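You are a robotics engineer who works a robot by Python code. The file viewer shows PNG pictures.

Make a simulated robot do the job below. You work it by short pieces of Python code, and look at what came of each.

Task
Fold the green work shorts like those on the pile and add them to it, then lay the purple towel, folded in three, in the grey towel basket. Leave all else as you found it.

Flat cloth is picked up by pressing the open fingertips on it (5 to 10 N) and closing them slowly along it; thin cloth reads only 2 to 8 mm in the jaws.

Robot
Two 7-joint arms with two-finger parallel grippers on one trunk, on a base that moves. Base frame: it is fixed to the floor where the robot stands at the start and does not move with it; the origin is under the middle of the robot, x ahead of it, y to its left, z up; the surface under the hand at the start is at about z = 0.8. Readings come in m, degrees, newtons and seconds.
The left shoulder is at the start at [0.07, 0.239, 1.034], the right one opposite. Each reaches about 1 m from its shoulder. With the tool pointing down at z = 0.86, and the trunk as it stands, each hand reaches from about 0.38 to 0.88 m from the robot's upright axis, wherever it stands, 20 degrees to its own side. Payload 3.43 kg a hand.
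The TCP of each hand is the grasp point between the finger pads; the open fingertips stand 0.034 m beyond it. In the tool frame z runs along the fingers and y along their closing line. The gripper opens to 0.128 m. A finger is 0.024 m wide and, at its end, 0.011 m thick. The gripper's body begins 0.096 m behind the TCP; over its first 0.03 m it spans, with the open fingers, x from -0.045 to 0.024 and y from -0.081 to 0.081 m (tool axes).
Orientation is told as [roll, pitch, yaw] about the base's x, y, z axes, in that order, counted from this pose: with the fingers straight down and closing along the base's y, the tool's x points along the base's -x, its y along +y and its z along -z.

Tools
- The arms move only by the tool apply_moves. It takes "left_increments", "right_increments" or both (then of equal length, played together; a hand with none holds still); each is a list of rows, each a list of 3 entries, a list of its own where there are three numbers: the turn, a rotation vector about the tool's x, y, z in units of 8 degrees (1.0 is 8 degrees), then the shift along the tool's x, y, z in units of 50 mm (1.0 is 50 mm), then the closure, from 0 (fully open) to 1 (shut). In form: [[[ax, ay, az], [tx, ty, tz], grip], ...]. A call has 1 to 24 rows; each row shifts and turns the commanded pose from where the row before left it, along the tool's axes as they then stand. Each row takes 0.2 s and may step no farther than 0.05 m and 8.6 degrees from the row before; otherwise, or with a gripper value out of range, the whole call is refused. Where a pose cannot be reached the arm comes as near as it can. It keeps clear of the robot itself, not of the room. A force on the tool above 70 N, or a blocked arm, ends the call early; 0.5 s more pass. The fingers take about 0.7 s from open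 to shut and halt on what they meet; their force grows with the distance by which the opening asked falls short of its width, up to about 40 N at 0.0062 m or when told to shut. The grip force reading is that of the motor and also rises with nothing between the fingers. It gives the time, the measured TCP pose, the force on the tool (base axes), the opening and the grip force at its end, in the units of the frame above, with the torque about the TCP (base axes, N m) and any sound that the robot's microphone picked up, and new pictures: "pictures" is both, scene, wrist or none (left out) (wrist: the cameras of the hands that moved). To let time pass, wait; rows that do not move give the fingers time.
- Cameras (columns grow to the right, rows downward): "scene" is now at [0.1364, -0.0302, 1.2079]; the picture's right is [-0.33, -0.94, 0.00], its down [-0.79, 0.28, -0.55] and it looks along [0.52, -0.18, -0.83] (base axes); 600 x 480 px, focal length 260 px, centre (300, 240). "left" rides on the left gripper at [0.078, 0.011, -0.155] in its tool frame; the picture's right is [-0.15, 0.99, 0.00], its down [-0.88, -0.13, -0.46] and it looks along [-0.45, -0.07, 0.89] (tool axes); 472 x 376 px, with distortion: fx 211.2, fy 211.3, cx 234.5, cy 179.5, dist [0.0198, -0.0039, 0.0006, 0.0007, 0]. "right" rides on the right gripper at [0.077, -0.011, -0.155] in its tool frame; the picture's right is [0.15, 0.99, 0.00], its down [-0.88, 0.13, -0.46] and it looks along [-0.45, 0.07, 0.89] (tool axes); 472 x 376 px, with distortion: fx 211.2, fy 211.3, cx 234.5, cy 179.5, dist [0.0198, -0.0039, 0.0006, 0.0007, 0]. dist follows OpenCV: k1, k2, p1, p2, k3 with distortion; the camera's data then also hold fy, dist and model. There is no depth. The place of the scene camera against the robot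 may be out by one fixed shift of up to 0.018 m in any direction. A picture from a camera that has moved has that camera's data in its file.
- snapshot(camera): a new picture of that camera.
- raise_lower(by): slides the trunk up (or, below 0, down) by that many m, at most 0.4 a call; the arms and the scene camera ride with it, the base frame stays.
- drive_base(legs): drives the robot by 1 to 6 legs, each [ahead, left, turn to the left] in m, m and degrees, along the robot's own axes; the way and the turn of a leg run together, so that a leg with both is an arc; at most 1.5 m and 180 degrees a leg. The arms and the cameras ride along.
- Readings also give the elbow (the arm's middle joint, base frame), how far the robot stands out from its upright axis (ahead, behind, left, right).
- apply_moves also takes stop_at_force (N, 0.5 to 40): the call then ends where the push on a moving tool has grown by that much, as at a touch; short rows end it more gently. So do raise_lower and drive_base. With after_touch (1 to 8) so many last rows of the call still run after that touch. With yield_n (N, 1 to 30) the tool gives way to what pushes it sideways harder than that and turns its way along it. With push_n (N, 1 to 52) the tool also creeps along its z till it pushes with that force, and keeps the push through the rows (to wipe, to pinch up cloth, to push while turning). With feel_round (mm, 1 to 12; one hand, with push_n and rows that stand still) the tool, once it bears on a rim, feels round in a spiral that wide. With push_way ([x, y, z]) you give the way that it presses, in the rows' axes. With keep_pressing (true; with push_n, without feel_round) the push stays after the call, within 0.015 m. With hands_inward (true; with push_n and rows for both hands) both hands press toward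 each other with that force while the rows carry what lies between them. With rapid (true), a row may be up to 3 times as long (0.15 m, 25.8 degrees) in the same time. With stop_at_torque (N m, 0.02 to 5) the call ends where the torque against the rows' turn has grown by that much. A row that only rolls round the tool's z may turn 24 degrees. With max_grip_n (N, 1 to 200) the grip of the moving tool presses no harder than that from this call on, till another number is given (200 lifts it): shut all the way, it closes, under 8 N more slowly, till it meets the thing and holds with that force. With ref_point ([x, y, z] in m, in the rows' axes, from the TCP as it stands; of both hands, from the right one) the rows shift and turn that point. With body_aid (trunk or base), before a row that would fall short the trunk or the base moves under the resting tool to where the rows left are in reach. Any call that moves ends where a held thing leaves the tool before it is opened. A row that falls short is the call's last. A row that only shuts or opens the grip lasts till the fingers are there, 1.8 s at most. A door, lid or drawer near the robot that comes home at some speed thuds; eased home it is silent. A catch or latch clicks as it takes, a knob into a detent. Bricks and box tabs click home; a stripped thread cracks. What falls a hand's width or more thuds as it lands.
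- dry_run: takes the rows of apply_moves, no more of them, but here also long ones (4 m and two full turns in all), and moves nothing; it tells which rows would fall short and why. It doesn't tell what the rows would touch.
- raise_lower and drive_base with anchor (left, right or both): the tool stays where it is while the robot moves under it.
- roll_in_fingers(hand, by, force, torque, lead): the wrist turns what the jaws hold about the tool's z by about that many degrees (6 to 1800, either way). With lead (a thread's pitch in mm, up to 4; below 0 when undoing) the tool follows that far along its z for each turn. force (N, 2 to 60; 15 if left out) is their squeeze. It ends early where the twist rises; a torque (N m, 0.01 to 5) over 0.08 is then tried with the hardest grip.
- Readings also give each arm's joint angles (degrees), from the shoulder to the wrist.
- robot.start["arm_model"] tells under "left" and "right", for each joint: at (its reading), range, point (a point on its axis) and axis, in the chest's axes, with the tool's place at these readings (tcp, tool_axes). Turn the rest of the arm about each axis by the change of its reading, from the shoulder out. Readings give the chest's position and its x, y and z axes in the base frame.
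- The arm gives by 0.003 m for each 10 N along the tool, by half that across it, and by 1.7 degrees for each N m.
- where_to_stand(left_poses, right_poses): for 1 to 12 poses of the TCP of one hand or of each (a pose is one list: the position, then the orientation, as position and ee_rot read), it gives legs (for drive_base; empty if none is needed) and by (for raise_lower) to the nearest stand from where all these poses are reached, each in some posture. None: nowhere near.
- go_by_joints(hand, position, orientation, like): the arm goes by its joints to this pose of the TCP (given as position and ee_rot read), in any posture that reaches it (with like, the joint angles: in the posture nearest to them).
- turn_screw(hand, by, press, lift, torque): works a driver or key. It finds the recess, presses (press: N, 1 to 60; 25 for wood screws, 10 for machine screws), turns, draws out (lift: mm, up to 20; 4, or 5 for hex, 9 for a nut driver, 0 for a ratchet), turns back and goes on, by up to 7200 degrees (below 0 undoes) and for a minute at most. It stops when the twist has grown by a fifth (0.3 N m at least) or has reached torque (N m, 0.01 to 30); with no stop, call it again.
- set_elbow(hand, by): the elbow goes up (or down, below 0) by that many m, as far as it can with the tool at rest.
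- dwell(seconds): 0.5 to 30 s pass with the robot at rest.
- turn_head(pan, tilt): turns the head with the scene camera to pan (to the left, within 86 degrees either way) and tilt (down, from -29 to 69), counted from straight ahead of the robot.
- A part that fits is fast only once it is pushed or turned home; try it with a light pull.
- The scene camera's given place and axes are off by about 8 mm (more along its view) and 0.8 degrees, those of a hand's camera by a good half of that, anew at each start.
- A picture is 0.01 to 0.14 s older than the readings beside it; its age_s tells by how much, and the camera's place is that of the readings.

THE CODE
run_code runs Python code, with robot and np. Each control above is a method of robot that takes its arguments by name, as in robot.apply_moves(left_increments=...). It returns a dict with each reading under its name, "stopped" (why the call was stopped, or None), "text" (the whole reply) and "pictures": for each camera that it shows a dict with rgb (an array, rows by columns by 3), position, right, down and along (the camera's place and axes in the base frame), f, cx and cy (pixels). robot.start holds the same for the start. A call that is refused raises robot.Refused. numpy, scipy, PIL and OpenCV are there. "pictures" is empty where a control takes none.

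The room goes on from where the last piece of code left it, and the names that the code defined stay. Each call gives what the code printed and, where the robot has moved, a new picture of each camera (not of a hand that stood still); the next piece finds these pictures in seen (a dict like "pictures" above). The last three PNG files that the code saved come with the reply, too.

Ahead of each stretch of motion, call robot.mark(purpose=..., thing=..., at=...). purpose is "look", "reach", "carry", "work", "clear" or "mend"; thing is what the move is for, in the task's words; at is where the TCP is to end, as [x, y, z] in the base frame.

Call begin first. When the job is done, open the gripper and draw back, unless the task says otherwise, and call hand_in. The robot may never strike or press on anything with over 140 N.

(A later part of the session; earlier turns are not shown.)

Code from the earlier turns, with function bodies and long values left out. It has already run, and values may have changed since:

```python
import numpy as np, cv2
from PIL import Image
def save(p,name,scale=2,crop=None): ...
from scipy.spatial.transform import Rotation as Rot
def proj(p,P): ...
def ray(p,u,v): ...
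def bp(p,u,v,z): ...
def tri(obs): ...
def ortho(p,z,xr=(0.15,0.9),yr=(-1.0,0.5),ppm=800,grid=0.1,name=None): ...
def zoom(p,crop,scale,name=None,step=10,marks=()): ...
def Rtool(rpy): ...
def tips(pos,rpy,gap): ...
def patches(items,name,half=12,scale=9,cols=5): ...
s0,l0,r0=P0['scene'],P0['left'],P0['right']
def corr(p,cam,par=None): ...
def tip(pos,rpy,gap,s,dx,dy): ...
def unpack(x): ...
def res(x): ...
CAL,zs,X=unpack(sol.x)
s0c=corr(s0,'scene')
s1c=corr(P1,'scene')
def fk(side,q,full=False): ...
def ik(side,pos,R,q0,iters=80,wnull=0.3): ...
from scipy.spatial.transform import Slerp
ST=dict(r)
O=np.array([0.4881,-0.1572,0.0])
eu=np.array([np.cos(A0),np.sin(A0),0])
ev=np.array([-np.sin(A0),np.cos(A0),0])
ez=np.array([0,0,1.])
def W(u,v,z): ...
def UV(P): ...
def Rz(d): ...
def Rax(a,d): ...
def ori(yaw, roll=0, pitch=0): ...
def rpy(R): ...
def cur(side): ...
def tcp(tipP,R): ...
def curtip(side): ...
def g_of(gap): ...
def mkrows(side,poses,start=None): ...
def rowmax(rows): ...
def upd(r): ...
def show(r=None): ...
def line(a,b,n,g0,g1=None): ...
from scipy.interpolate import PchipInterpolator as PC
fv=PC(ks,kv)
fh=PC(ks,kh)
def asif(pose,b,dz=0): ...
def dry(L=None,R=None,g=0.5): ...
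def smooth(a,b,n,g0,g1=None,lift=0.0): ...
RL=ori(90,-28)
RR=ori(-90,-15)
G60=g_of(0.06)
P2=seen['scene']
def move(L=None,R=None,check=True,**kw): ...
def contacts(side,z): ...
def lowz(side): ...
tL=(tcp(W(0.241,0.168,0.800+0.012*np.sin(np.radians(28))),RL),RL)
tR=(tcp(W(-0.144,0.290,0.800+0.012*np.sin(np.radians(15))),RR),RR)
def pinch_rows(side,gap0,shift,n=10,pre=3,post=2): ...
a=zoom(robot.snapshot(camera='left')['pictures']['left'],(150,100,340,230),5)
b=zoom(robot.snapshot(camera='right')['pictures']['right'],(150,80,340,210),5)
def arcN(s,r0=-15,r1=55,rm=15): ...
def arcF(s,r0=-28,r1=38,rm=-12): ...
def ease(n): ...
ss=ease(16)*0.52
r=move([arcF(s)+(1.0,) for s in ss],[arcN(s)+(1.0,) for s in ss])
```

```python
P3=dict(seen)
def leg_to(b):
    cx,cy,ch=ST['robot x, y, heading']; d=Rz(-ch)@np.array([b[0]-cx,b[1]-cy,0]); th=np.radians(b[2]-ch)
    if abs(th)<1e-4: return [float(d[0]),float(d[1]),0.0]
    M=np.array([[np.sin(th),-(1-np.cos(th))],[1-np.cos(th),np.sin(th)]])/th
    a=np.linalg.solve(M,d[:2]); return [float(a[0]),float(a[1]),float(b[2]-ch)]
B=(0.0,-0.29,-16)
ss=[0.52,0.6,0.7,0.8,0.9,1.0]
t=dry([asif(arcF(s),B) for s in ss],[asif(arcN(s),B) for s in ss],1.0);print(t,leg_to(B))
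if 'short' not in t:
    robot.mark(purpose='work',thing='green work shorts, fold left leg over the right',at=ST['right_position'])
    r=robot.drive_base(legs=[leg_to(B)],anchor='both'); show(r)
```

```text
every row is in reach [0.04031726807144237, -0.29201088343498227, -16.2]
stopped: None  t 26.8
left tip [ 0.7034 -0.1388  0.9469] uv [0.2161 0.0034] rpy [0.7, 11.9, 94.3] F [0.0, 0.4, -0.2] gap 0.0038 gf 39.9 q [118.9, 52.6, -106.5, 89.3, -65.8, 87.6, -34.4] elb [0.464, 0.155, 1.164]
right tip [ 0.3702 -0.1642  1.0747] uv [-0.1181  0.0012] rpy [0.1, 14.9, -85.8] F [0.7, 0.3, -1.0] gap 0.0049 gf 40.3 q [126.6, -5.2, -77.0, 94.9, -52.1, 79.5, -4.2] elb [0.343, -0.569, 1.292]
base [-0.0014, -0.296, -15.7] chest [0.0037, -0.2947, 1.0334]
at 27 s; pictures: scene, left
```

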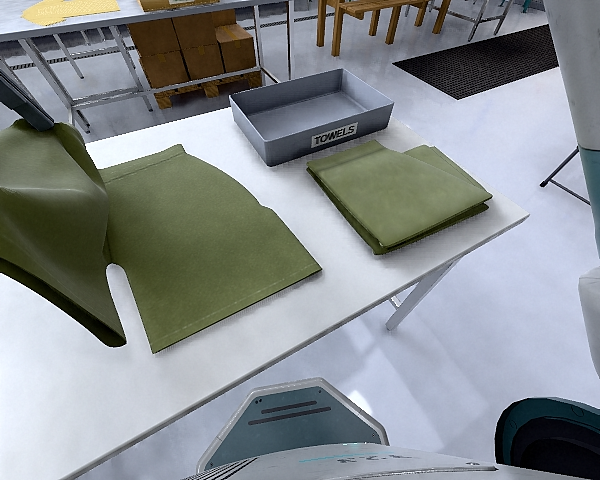

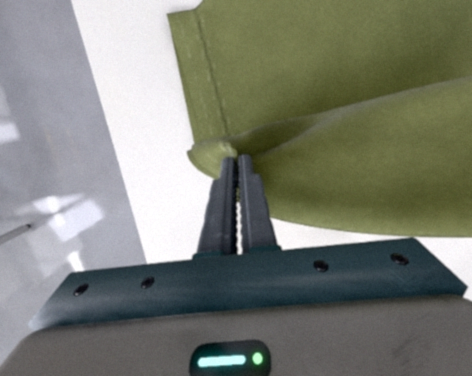

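```python
def corr(p,cam,par=None,hd=None):
    par=CAL if par is None else par
    hd=p.get('hd',0.2) if hd is None else hd
    q=dict(p); Rc=np.stack([p['right'],p['down'],p['along']],1)
    U,_,Vt=np.linalg.svd(Rc); Rc=U@Vt
    c=par[cam]; pos=p['position']+Rc@c[0:3]
    if cam=='scene': pos=pos+Rz(hd-0.2)@c[6:9]
    Rn=Rc@Rot.from_rotvec(c[3:6]).as_matrix()
    q['position']=pos;q['right'],q['down'],q['along']=Rn.T
    return q
def snap(cam):
    p=robot.snapshot(camera=cam)['pictures'][cam]; p['hd']=ST['robot x, y, heading'][2]
    return corr(p,cam)
def snapavg(cam,n=4):
    ps=[snap(cam) for _ in range(n)]; q=dict(ps[0]); q['rgb']=np.mean([p['rgb'] for p in ps],0).astype(np.uint8); return q
def orthoT(p,z,ur,vr,ppm=1000,grid=0.05,name=None,marks=()):
    us=np.arange(ur[1],ur[0],-1/ppm); vs=np.arange(vr[1],vr[0],-1/ppm)
    V,U=np.meshgrid(vs,us)
    uv=proj(p,O+U[...,None]*eu+V[...,None]*ev+z*ez)
    uv=np.nan_to_num(uv,nan=-100).astype(np.float32)
    im=cv2.remap(p['rgb'],uv[...,0],uv[...,1],cv2.INTER_CUBIC)
    if grid:
        ov=im.copy(); gu=np.arange(np.ceil(ur[0]/grid)*grid,ur[1],grid); gv=np.arange(np.ceil(vr[0]/grid)*grid,vr[1],grid)
        for x in gu: r_=int(round((ur[1]-x)*ppm)); cv2.line(ov,(0,r_),(im.shape[1],r_),(255,0,0),1)
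        for y in gv: c=int(round((vr[1]-y)*ppm)); cv2.line(ov,(c,0),(c,im.shape[0]),(255,0,0),1)
        im=cv2.addWeighted(im,0.75,ov,0.25,0)
        for x in gu: cv2.putText(im,'%.2f'%x,(2,int(round((ur[1]-x)*ppm))-2),0,0.38,(255,0,0),1)
        for y in gv: cv2.putText(im,'%.2f'%y,(int(round((vr[1]-y)*ppm))+2,12),0,0.38,(255,0,0),1)
    for m in marks: cv2.circle(im,(int((vr[1]-m[1])*ppm),int((ur[1]-m[0])*ppm)),4,(0,255,255),1)
    if name: Image.fromarray(im).save(name)
    return im
s4=snapavg('scene')
print('hRo',UV(bp(s4,321.5,269,0.8065)),'hRi',UV(bp(s4,152.5,353,0.8035)),'wR',UV(bp(s4,181,144,0.815)))
zoom(s4,(295,125,510,270),6,'a.png')
orthoT(s4,0.82,(-0.3,0.45),(-0.85,0.05),1200,name='b.png')
zoom(s4,(220,55,410,180),6,'c.png')
```

```text
hRo [-0.1934 -0.3143  0.8065] hRi [-0.1943 -0.0343  0.8035] wR [ 0.2653 -0.1891  0.815 ]
at 28 s; pictures: a.png, b.png, c.png
```

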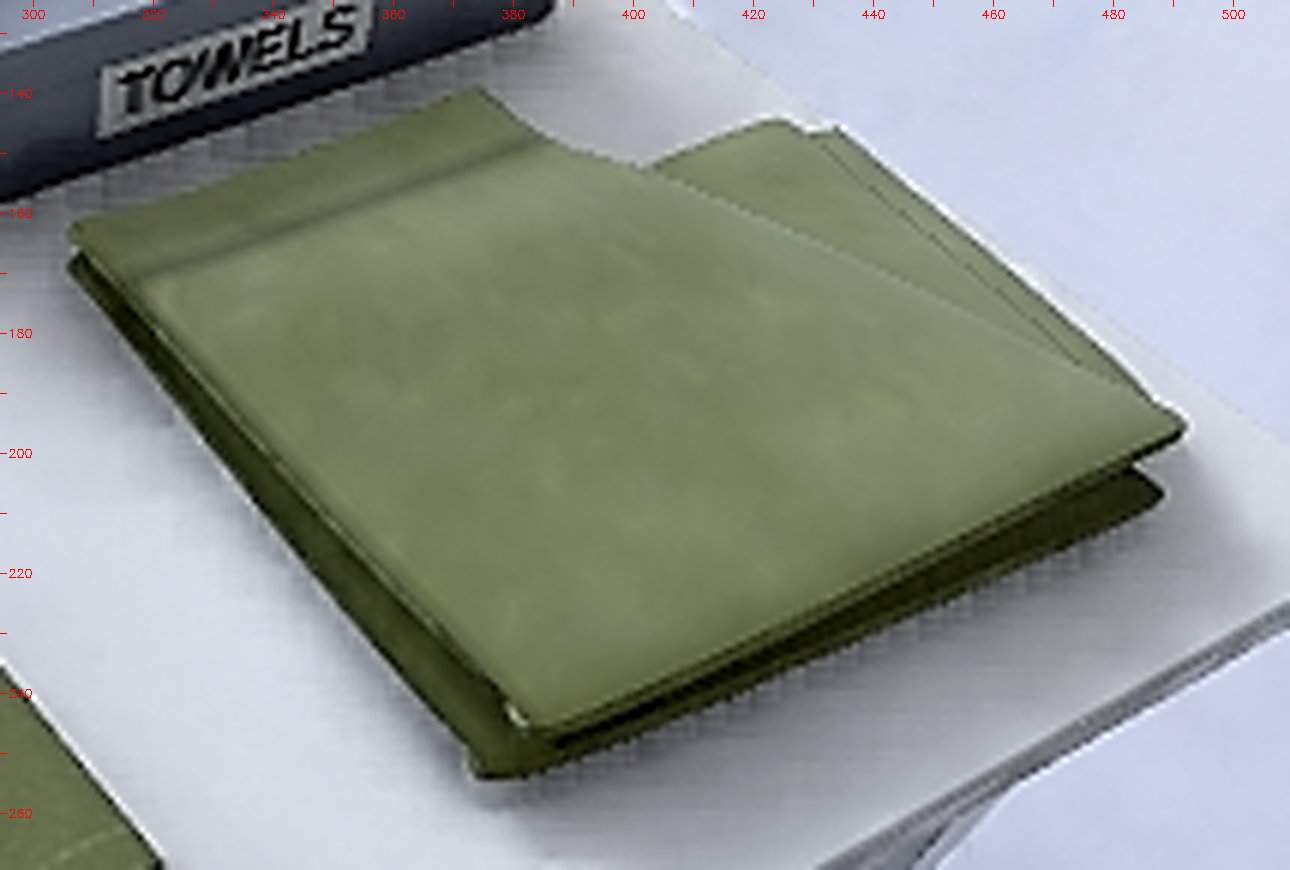

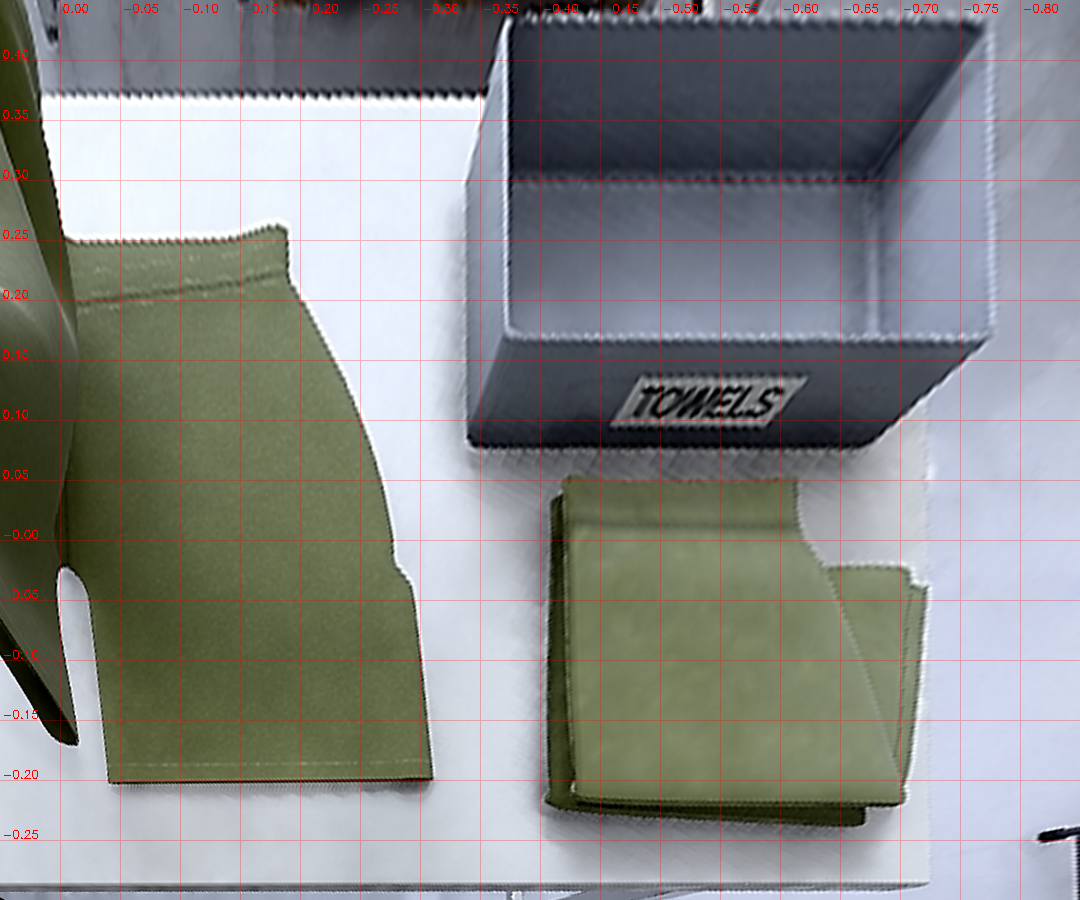

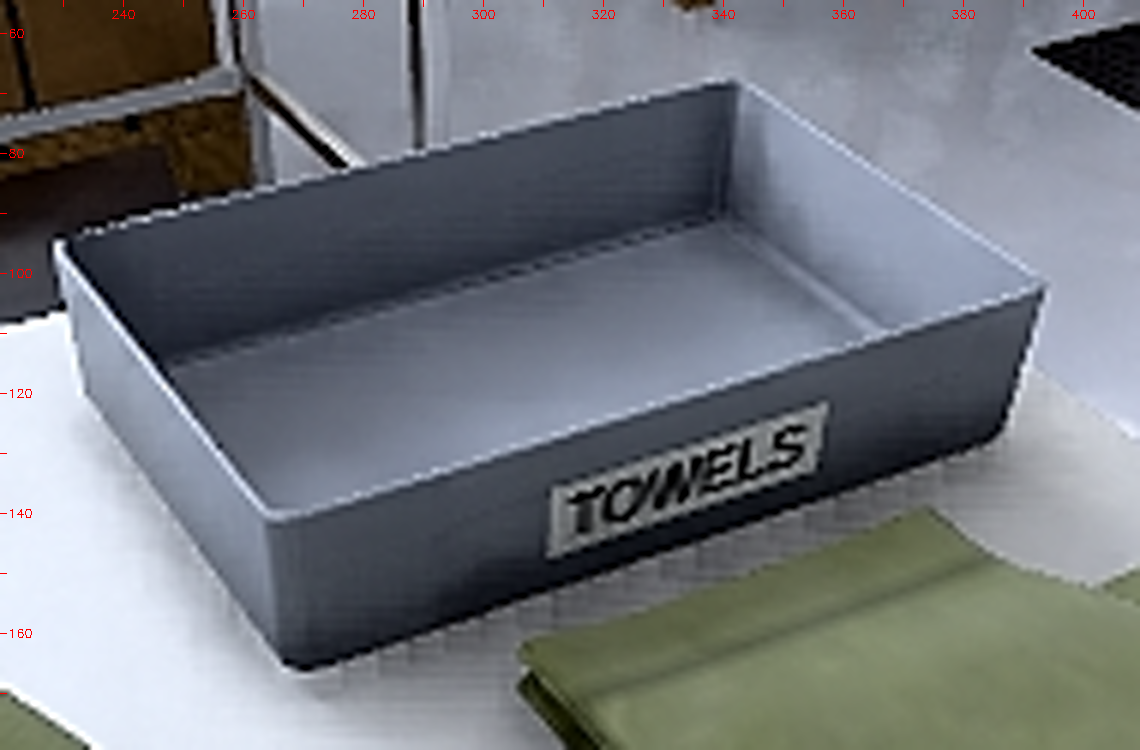

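```python
def arcN2(s):
    R=ori(-90,np.interp(s,[0.52,1],[15,55])); return tcp(W(-0.119,fv(s)*0.905,0.806+fh(s)*0.945),R),R
def arcF2(s):
    R=ori(90,np.interp(s,[0.52,1],[-12,35])); return tcp(W(0.2155,fv(s)*0.49,np.interp(s,[0.52,1],[0.809,0.818])+fh(s)*0.48),R),R
ss=0.52+ease(18)*0.48
robot.mark(purpose='work',thing='green work shorts, fold left leg over the right',at=arcN2(1)[0].tolist())
r=move([arcF2(s)+(1.0,) for s in ss],[arcN2(s)+(1.0,) for s in ss])
show(r)
s5=snapavg('scene');orthoT(s5,0.812,(-0.3,0.4),(-0.45,0.15),1400,name='a.png')
```

```text
stopped: None  t 32.2
   left joints allow a turn about the tool's z of : [150.0, -200.0]
   right joints allow a turn about the tool's z of : [290.0, -130.0]
left tip [ 0.7124 -0.2852  0.831 ] uv [ 0.2148 -0.1433] rpy [-0.1, -35.0, 94.1] F [-1.5, 0.0, 0.7] gap 0.0038 gf 40.7 q [106.5, 8.7, -121.4, 63.9, -75.5, 105.0, -23.4] elb [0.541, -0.162, 1.139]
right tip [ 0.387  -0.4293  0.8293] uv [-0.1197 -0.2645] rpy [0.3, 54.9, -86.0] F [3.9, -0.6, 0.6] gap 0.0046 gf 40.4 q [74.7, 49.8, -78.8, 126.3, -62.5, 51.8, -45.9] elb [0.198, -0.92, 0.961]
base [-0.0014, -0.2959, -15.7] chest [0.0033, -0.2978, 1.0335]
at 32 s; pictures: scene, right, left, a.png
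```

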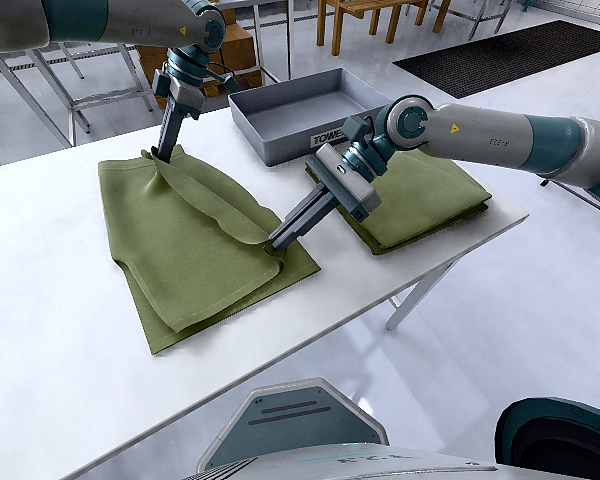

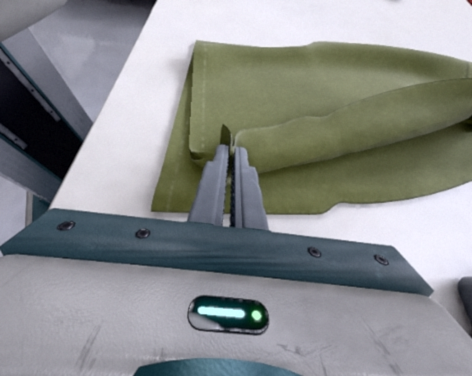

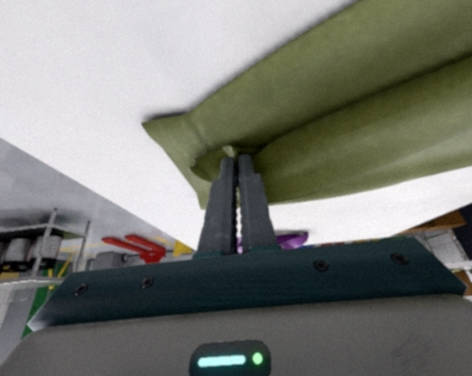

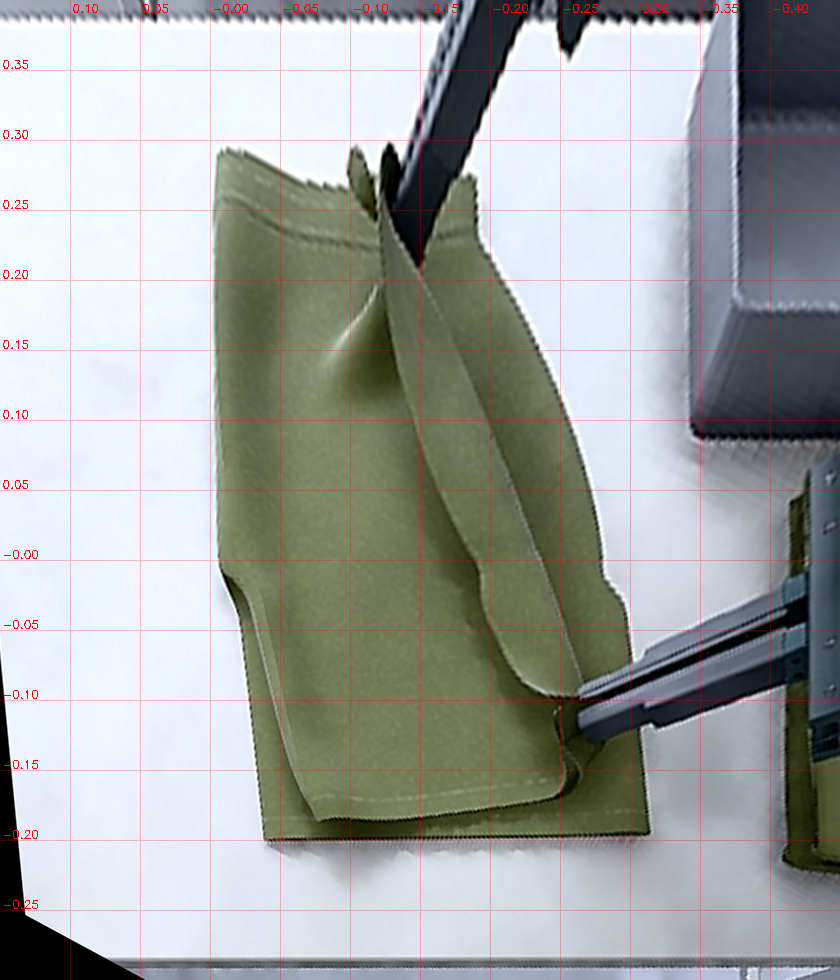

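```python
def release_rows(side,shift,back,gap=0.06,n=6,m=5):
    p,R=cur(side); out=[]
    for k in range(1,n+1): out.append((p+np.asarray(shift)*k/n,R,g_of(gap*k/n+0.004*(1-k/n))))
    for e in ease(m): out.append((p+np.asarray(shift)+np.asarray(back)*e,R,g_of(gap)))
    return out
robot.mark(purpose='clear',thing='green work shorts',at=(cur('right')[0]-0.028*eu-0.06*ev+0.04*ez).tolist())
r=move(release_rows('left',0.024*eu,-0.035*ev+0.06*ez),release_rows('right',-0.028*eu,-0.06*ev+0.04*ez))
show(r)
s5=snapavg('scene');orthoT(s5,0.808,(-0.3,0.4),(-0.45,0.15),1400,name='a.png')
```

```text
stopped: None  t 35.3
   left joints allow a turn about the tool's z of : [130.0, -210.0]
   right joints allow a turn about the tool's z of : [270.0, -130.0]
left tip [ 0.7389 -0.3192  0.8902] uv [ 0.2389 -0.179 ] rpy [0.4, -35.1, 93.5] F [-0.8, 0.1, 0.7] gap 0.0597 gf 0.1 q [107.1, 1.2, -120.5, 46.3, -75.9, 111.2, -34.7] elb [0.526, -0.216, 1.145]
right tip [ 0.363  -0.4919  0.8697] uv [-0.1481 -0.3252] rpy [0.2, 55.1, -86.0] F [2.2, 0.0, 0.1] gap 0.0597 gf 0.1 q [76.4, 59.1, -74.2, 127.1, -52.6, 58.5, -52.2] elb [0.138, -0.949, 0.985]
base [-0.0014, -0.2959, -15.7] chest [0.0032, -0.2985, 1.0343]
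at 35 s; pictures: scene, right, left, a.png
```

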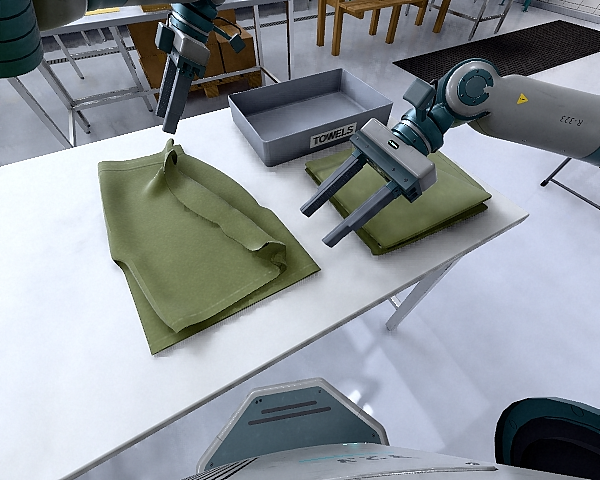

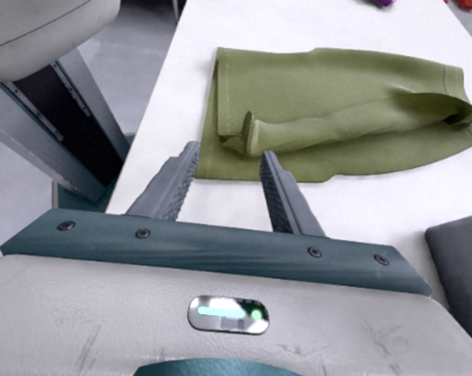

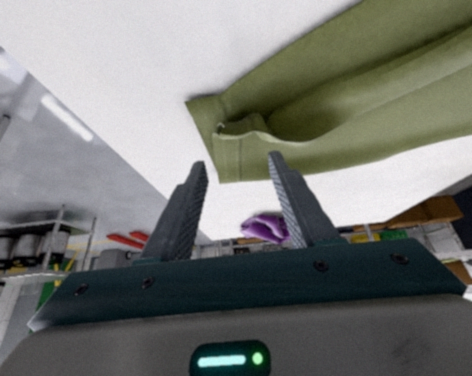

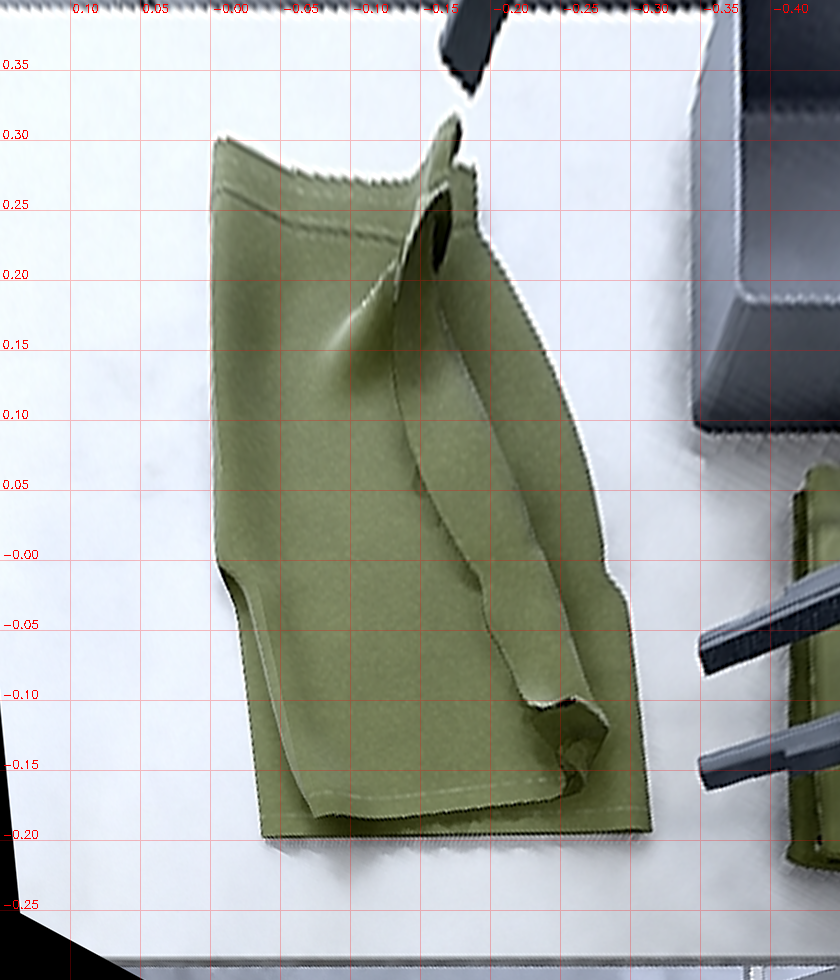

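```python
l5=snapavg('left');r5=snapavg('right')
zoom(s5,(90,125,330,365),4,'a.png')
zoom(r5,(180,30,472,200),4,'b.png')
zoom(l5,(170,40,472,200),4,'c.png')
```

```text
at 35 s; pictures: a.png, b.png, c.png
```

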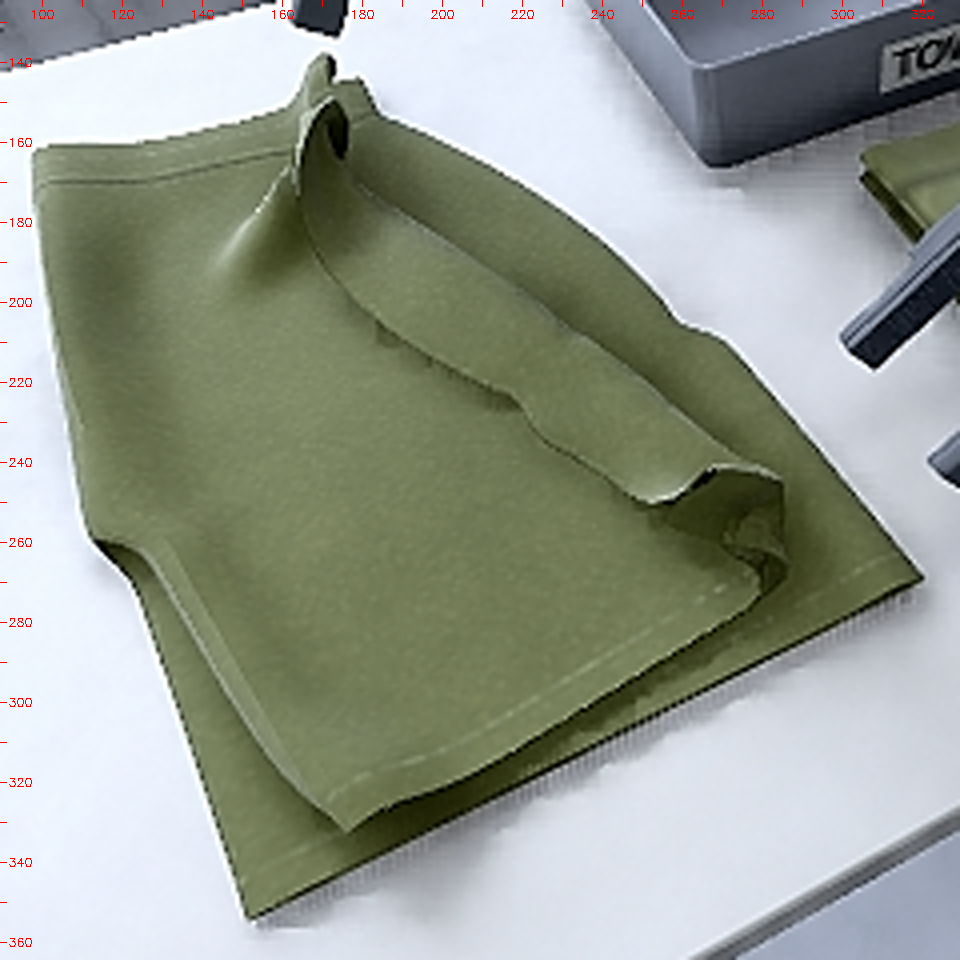

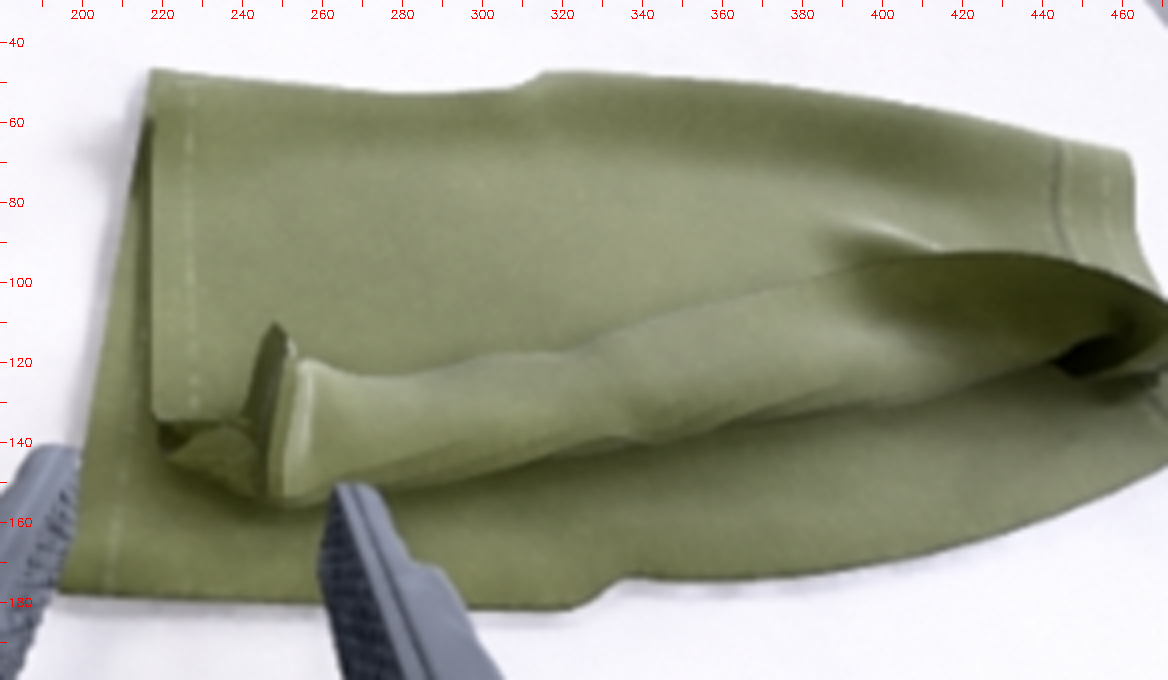

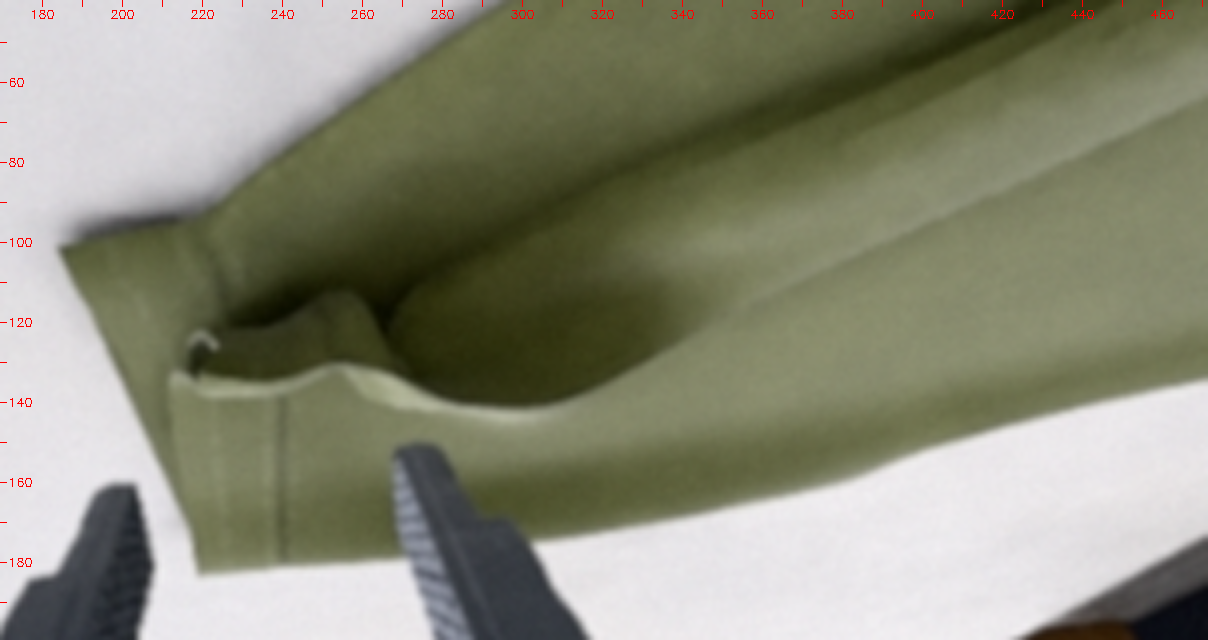

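```python
def spline(keys,n=None,step=0.03,dang=7.0):
    # keys: list of (pos,R,grip); smooth path through them, even steps with soft ends
    P=np.array([k[0] for k in keys]);Rs=Rot.from_matrix([k[1] for k in keys]);G=np.array([k[2] for k in keys])
    ang=np.degrees((Rs[1:]*Rs[:-1].inv()).magnitude())
    d=np.maximum(np.maximum(np.linalg.norm(np.diff(P,axis=0),axis=1)/step,ang/dang),1e-3)
    s=np.r_[0,np.cumsum(d)]
    if n is None: n=int(np.ceil(s[-1]*1.25))
    f=PC(s,P);sl=Slerp(s,Rs)
    return [(f(t),sl(min(t,s[-1])).as_matrix(),float(np.interp(t,s,G))) for t in ease(n)*s[-1]]
def K(u,v,z,R,g): return (tcp(W(u,v,z),R),R,g)
def K0(side,g): return cur(side)+(g,)
RL=ori(90,-8);RR=ori(-90,-5)
L=spline([K0('left',G60),K(0.20,-0.125,0.885,ori(90,12),0.2),K(0.172,-0.085,0.84,RL,0),K(0.168,-0.088,0.8105,RL,0)],14)
R_=spline([K0('right',G60),K(-0.11,-0.24,0.885,ori(-90,25),0.2),K(-0.078,-0.158,0.84,RR,0),K(-0.075,-0.155,0.810,RR,0)],14)
robot.mark(purpose='mend',thing='green work shorts, turned-back side seam',at=R_[-1][0].tolist())
r=move(L,R_); show(r)
```

```text
stopped: None  t 39.5
   left joints allow a turn about the tool's z of : [150.0, -200.0]
   right joints allow a turn about the tool's z of : [190.0, -170.0]
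left tip [ 0.662  -0.2335  0.8105] uv [ 0.1681 -0.0882] rpy [-0.2, 8.0, 94.2] F [0.2, 0.8, 0.3] gap 0.1267 gf 0.1 q [109.0, 45.5, -110.5, 102.3, -76.5, 73.0, -16.9] elb [0.506, 0.104, 1.129]
right tip [ 0.4247 -0.317   0.8091] uv [-0.0743 -0.155 ] rpy [-0.2, -5.0, -86.0] F [-1.0, -0.5, -0.2] gap 0.1276 gf 0.0 q [106.6, -0.4, -98.3, 111.6, -77.4, 81.4, -0.6] elb [0.407, -0.624, 1.153]
base [-0.0014, -0.2959, -15.7] chest [0.0038, -0.2956, 1.0342]
at 40 s; pictures: scene, right, left
```

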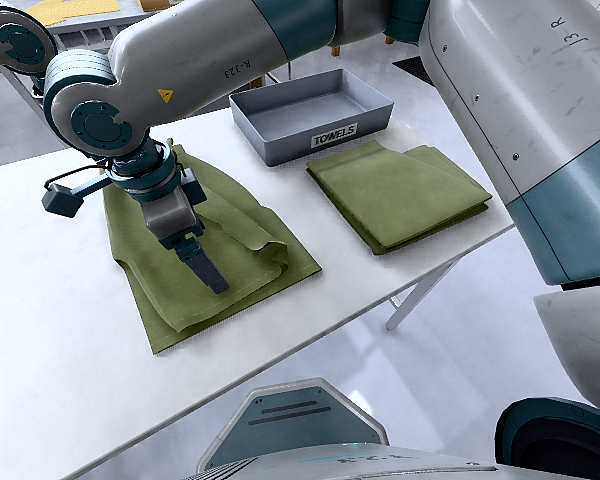

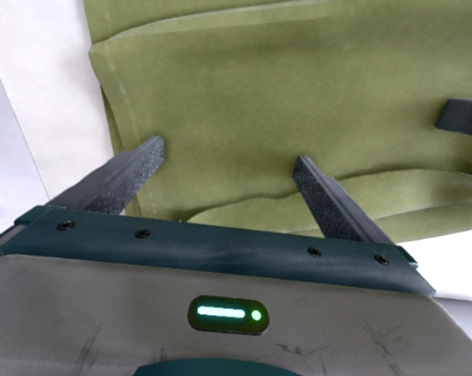

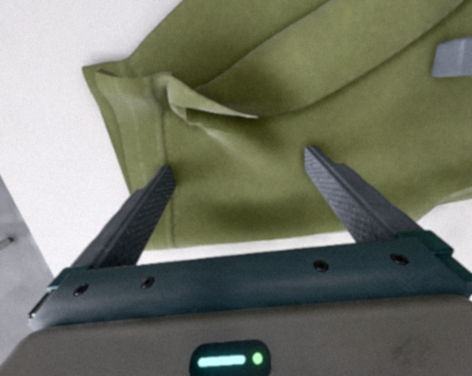

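```python
L=spline([K0('left',0),K(0.172,-0.18,0.8095,RL,0),K(0.18,-0.262,0.8095,RL,0),K(0.18,-0.275,0.83,RL,0)],16)
R_=spline([K0('right',0),K(-0.078,-0.24,0.809,RR,0),K(-0.098,-0.322,0.809,RR,0),K(-0.10,-0.335,0.83,RR,0)],16)
robot.mark(purpose='mend',thing='green work shorts, turned-back side seam',at=R_[-1][0].tolist())
r=move(L,R_); show(r)
s5=snapavg('scene');orthoT(s5,0.808,(-0.3,0.4),(-0.45,0.15),1400,name='a.png')
```

```text
stopped: None  t 44.0
   left joints allow a turn about the tool's z of : [160.0, -200.0]
   right joints allow a turn about the tool's z of : [190.0, -160.0]
left tip [ 0.6872 -0.4187  0.8295] uv [ 0.1804 -0.2747] rpy [-0.2, 8.0, 94.2] F [0.6, 0.4, -0.1] gap 0.1267 gf 0.0 q [105.8, 21.5, -106.4, 81.5, -72.3, 74.2, -13.5] elb [0.549, -0.07, 1.137]
right tip [ 0.4118 -0.498   0.8298] uv [-0.0997 -0.3347] rpy [0.2, -5.1, -86.0] F [-0.2, -0.3, -1.2] gap 0.1276 gf 0.1 q [109.1, 25.1, -100.1, 125.7, -78.4, 83.7, -11.9] elb [0.326, -0.797, 1.16]
base [-0.0014, -0.2959, -15.7] chest [0.0037, -0.2971, 1.0336]
at 44 s; pictures: scene, right, left, a.png
```

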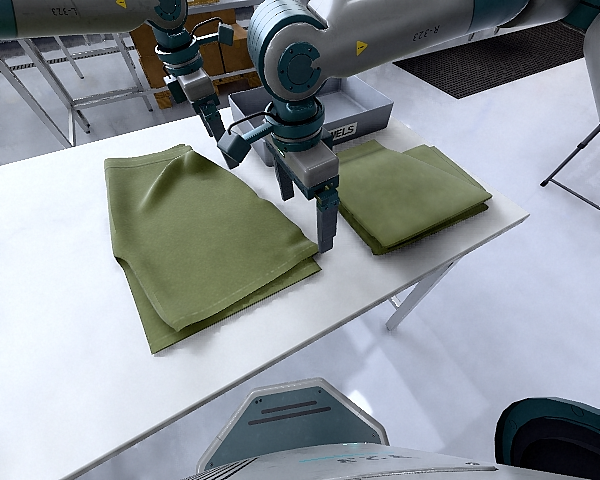

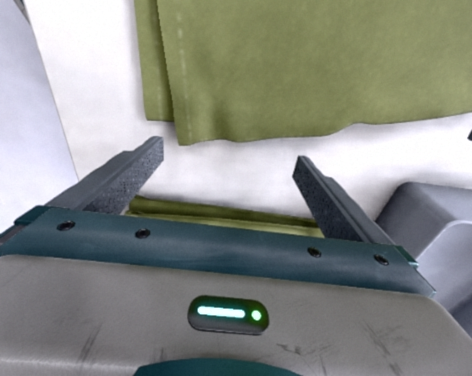

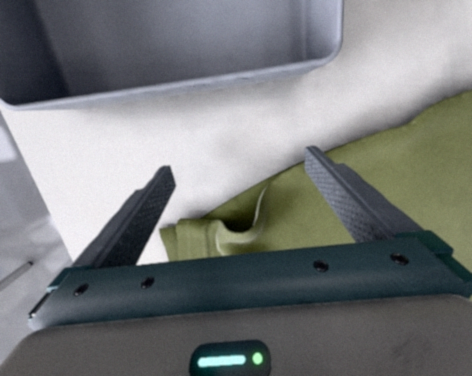

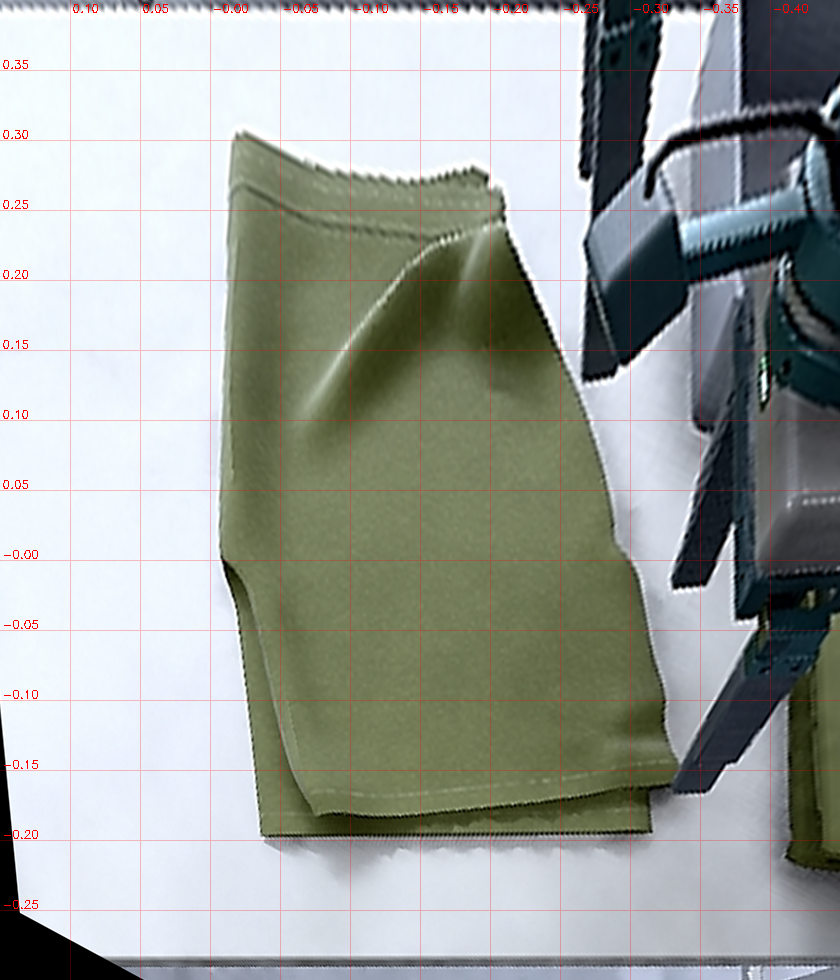

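```python
r5=snapavg('right');l5=snapavg('left')
orthoT(r5,0.805,(-0.25,0.1),(-0.40,-0.15),3000,grid=0.02,name='a.png')
print('upper corner',UV(tri([(r5,179.5,144.5),(s5,319,252)])[0]),'lower',UV(bp(r5,145.5,121,0.804)))
P2c=corr(P2,'scene')
patches([('s4 NL',s4,384,246),('s1 NL',s1c,350.5,172),('s0 NL',s0c,543,195),('s4 NR',s4,491.5,195),('s1 NR',s1c,387.5,127),
('s4 FL',s4,306,162.5),('s1 FL',s1c,259,145.8),('s4 FR',s4,374,139),('s1 FR',s1c,296,117),('s0 FR',s0c,502,105),
('s4 hem',s4,425,144),('s1 hem',s1c,329,111),('s5 up',s5,319,252)],'b.png')
for n,o in [('NL',[(s4,384,246),(s1c,350.5,172),(s0c,543,195)]),('NR',[(s4,491.5,195),(s1c,387.5,127)]),('FL',[(s4,306,162.5),(s1c,259,145.8),(corr(r0,'right'),80,178)]),('FR',[(s4,374,139),(s1c,296,117),(s0c,502,105)])]:
    X_,e=tri(o);print(n,UV(X_),e)
```

```text
upper corner [-0.1557 -0.338   0.7976] lower [-0.188  -0.3193  0.804 ]
NL [-0.2137 -0.425   0.8277] [array([-0.4, -0.8]), array([0.3, 0.6]), array([ 0.5, -0. ])]
NR [-0.2132 -0.7123  0.8131] [array([-0.3, -0.4]), array([0.3, 0.2])]
FL [ 0.056  -0.4224  0.8174] [array([-0.2, -0.2]), array([0. , 0.3]), array([-0.5, -0. ])]
FR [ 0.0542 -0.6145  0.8196] [array([-0. , -0.6]), array([-0.3,  0.1]), array([0.4, 0.5])]
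at 44 s; pictures: a.png, b.png
```

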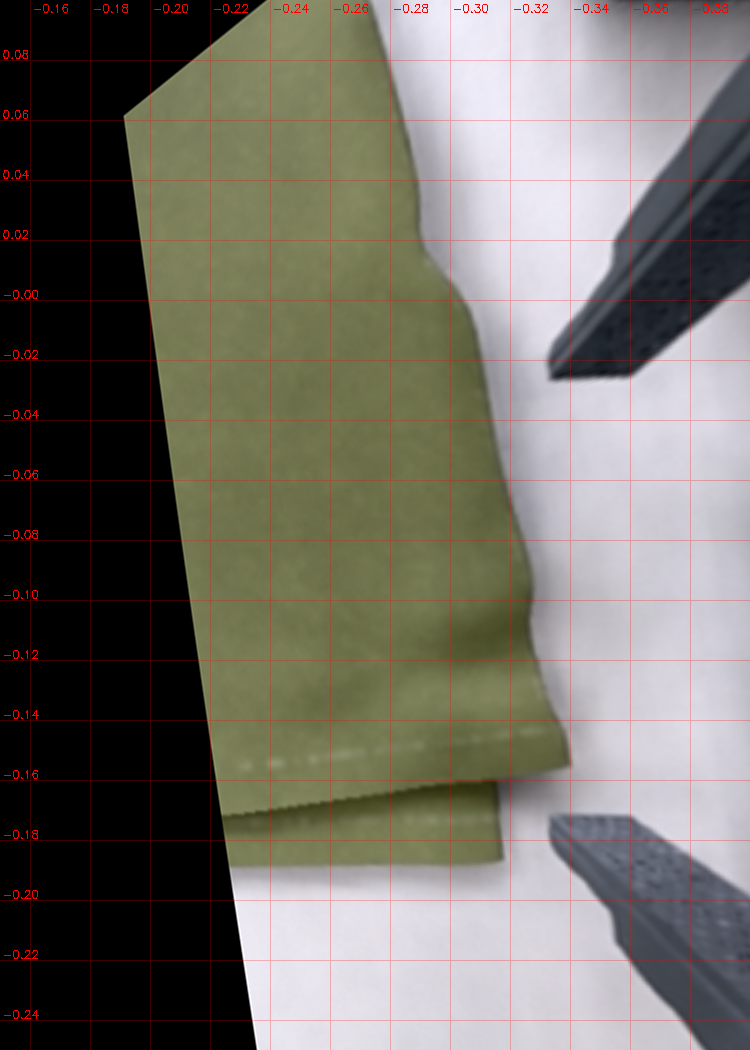

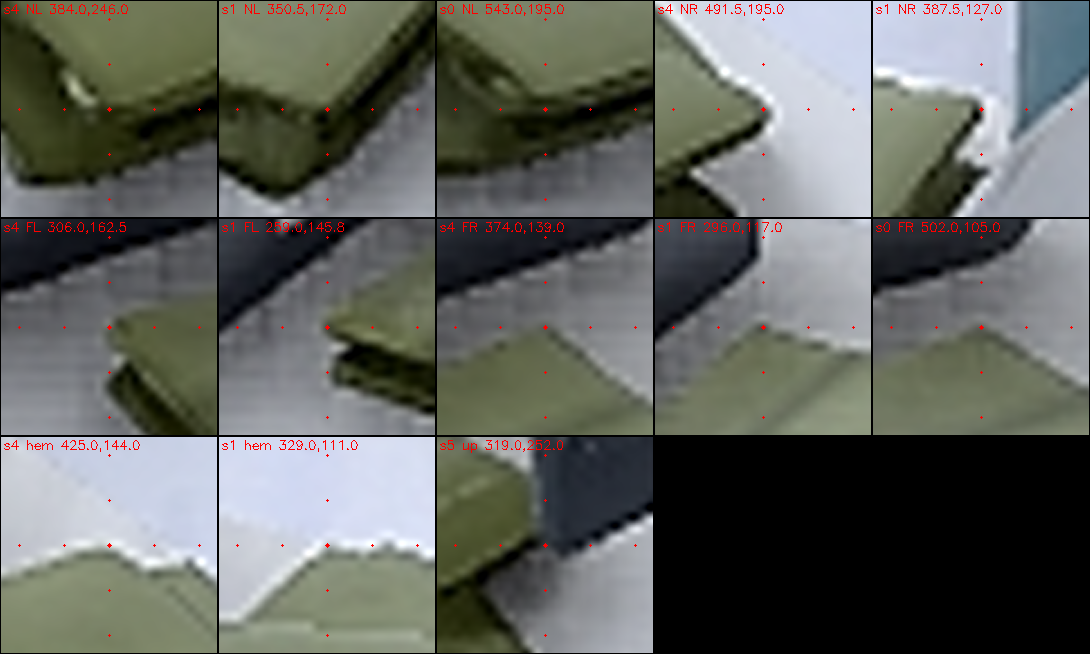

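```python
RR=ori(-90,-3)
robot.mark(purpose='mend',thing='green work shorts, upper leg hem corner',at=K(-0.111,-0.326,0.803,RR,0)[0].tolist())
R_=spline([K0('right',0),K(-0.081,-0.332,0.824,RR,0),K(-0.0775,-0.332,0.8035,RR,0)],5)
r=move(None,R_); show(r)
p,Rr=cur('right')
rows=[(p,Rr,0)]*3+[(p+(-0.034*eu+0.005*ev)*e,Rr,0) for e in ease(7)]
r=move(None,rows,push_n=4); show(r)
r5=snapavg('right');orthoT(r5,0.805,(-0.25,0.1),(-0.40,-0.15),3000,grid=0.02,name='a.png')
s5=snapavg('scene');orthoT(s5,0.808,(-0.3,0.4),(-0.45,0.15),1400,name='b.png')
```

```text
stopped: None  t 45.5
   right joints allow a turn about the tool's z of : [190.0, -150.0]
left tip [ 0.6871 -0.4187  0.8295] uv [ 0.1803 -0.2747] rpy [-0.2, 8.0, 94.2] F [0.3, 0.5, 0.0] gap 0.1267 gf 0.0 q [105.9, 21.5, -106.3, 81.5, -72.3, 74.3, -13.5] elb [0.549, -0.07, 1.137]
right tip [ 0.4341 -0.494   0.8041] uv [-0.0773 -0.3323] rpy [-0.1, -2.9, -86.0] F [-0.6, 0.1, 1.4] gap 0.1276 gf 0.5 q [106.1, 25.0, -101.7, 122.1, -80.9, 81.2, -15.1] elb [0.333, -0.797, 1.139]
base [-0.0014, -0.2959, -15.7] chest [0.0037, -0.2972, 1.0332]
stopped: None  t 47.9
   right joints allow a turn about the tool's z of : [210.0, -160.0]
left tip [ 0.6871 -0.4186  0.8294] uv [ 0.1803 -0.2746] rpy [-0.2, 8.0, 94.2] F [0.4, 0.4, 0.0] gap 0.1267 gf 0.1 q [105.8, 21.5, -106.3, 81.5, -72.3, 74.3, -13.5] elb [0.549, -0.07, 1.137]
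right tip [ 0.4008 -0.491   0.803 ] uv [-0.1103 -0.3269] rpy [-0.4, -2.8, -86.1] F [2.3, 0.5, 3.5] gap 0.1273 gf 0.1 q [106.3, 25.7, -101.2, 127.8, -81.0, 80.9, -10.1] elb [0.329, -0.802, 1.14]
base [-0.0014, -0.2959, -15.7] chest [0.0036, -0.297, 1.0332]
at 48 s; pictures: scene, right, a.png, b.png
```

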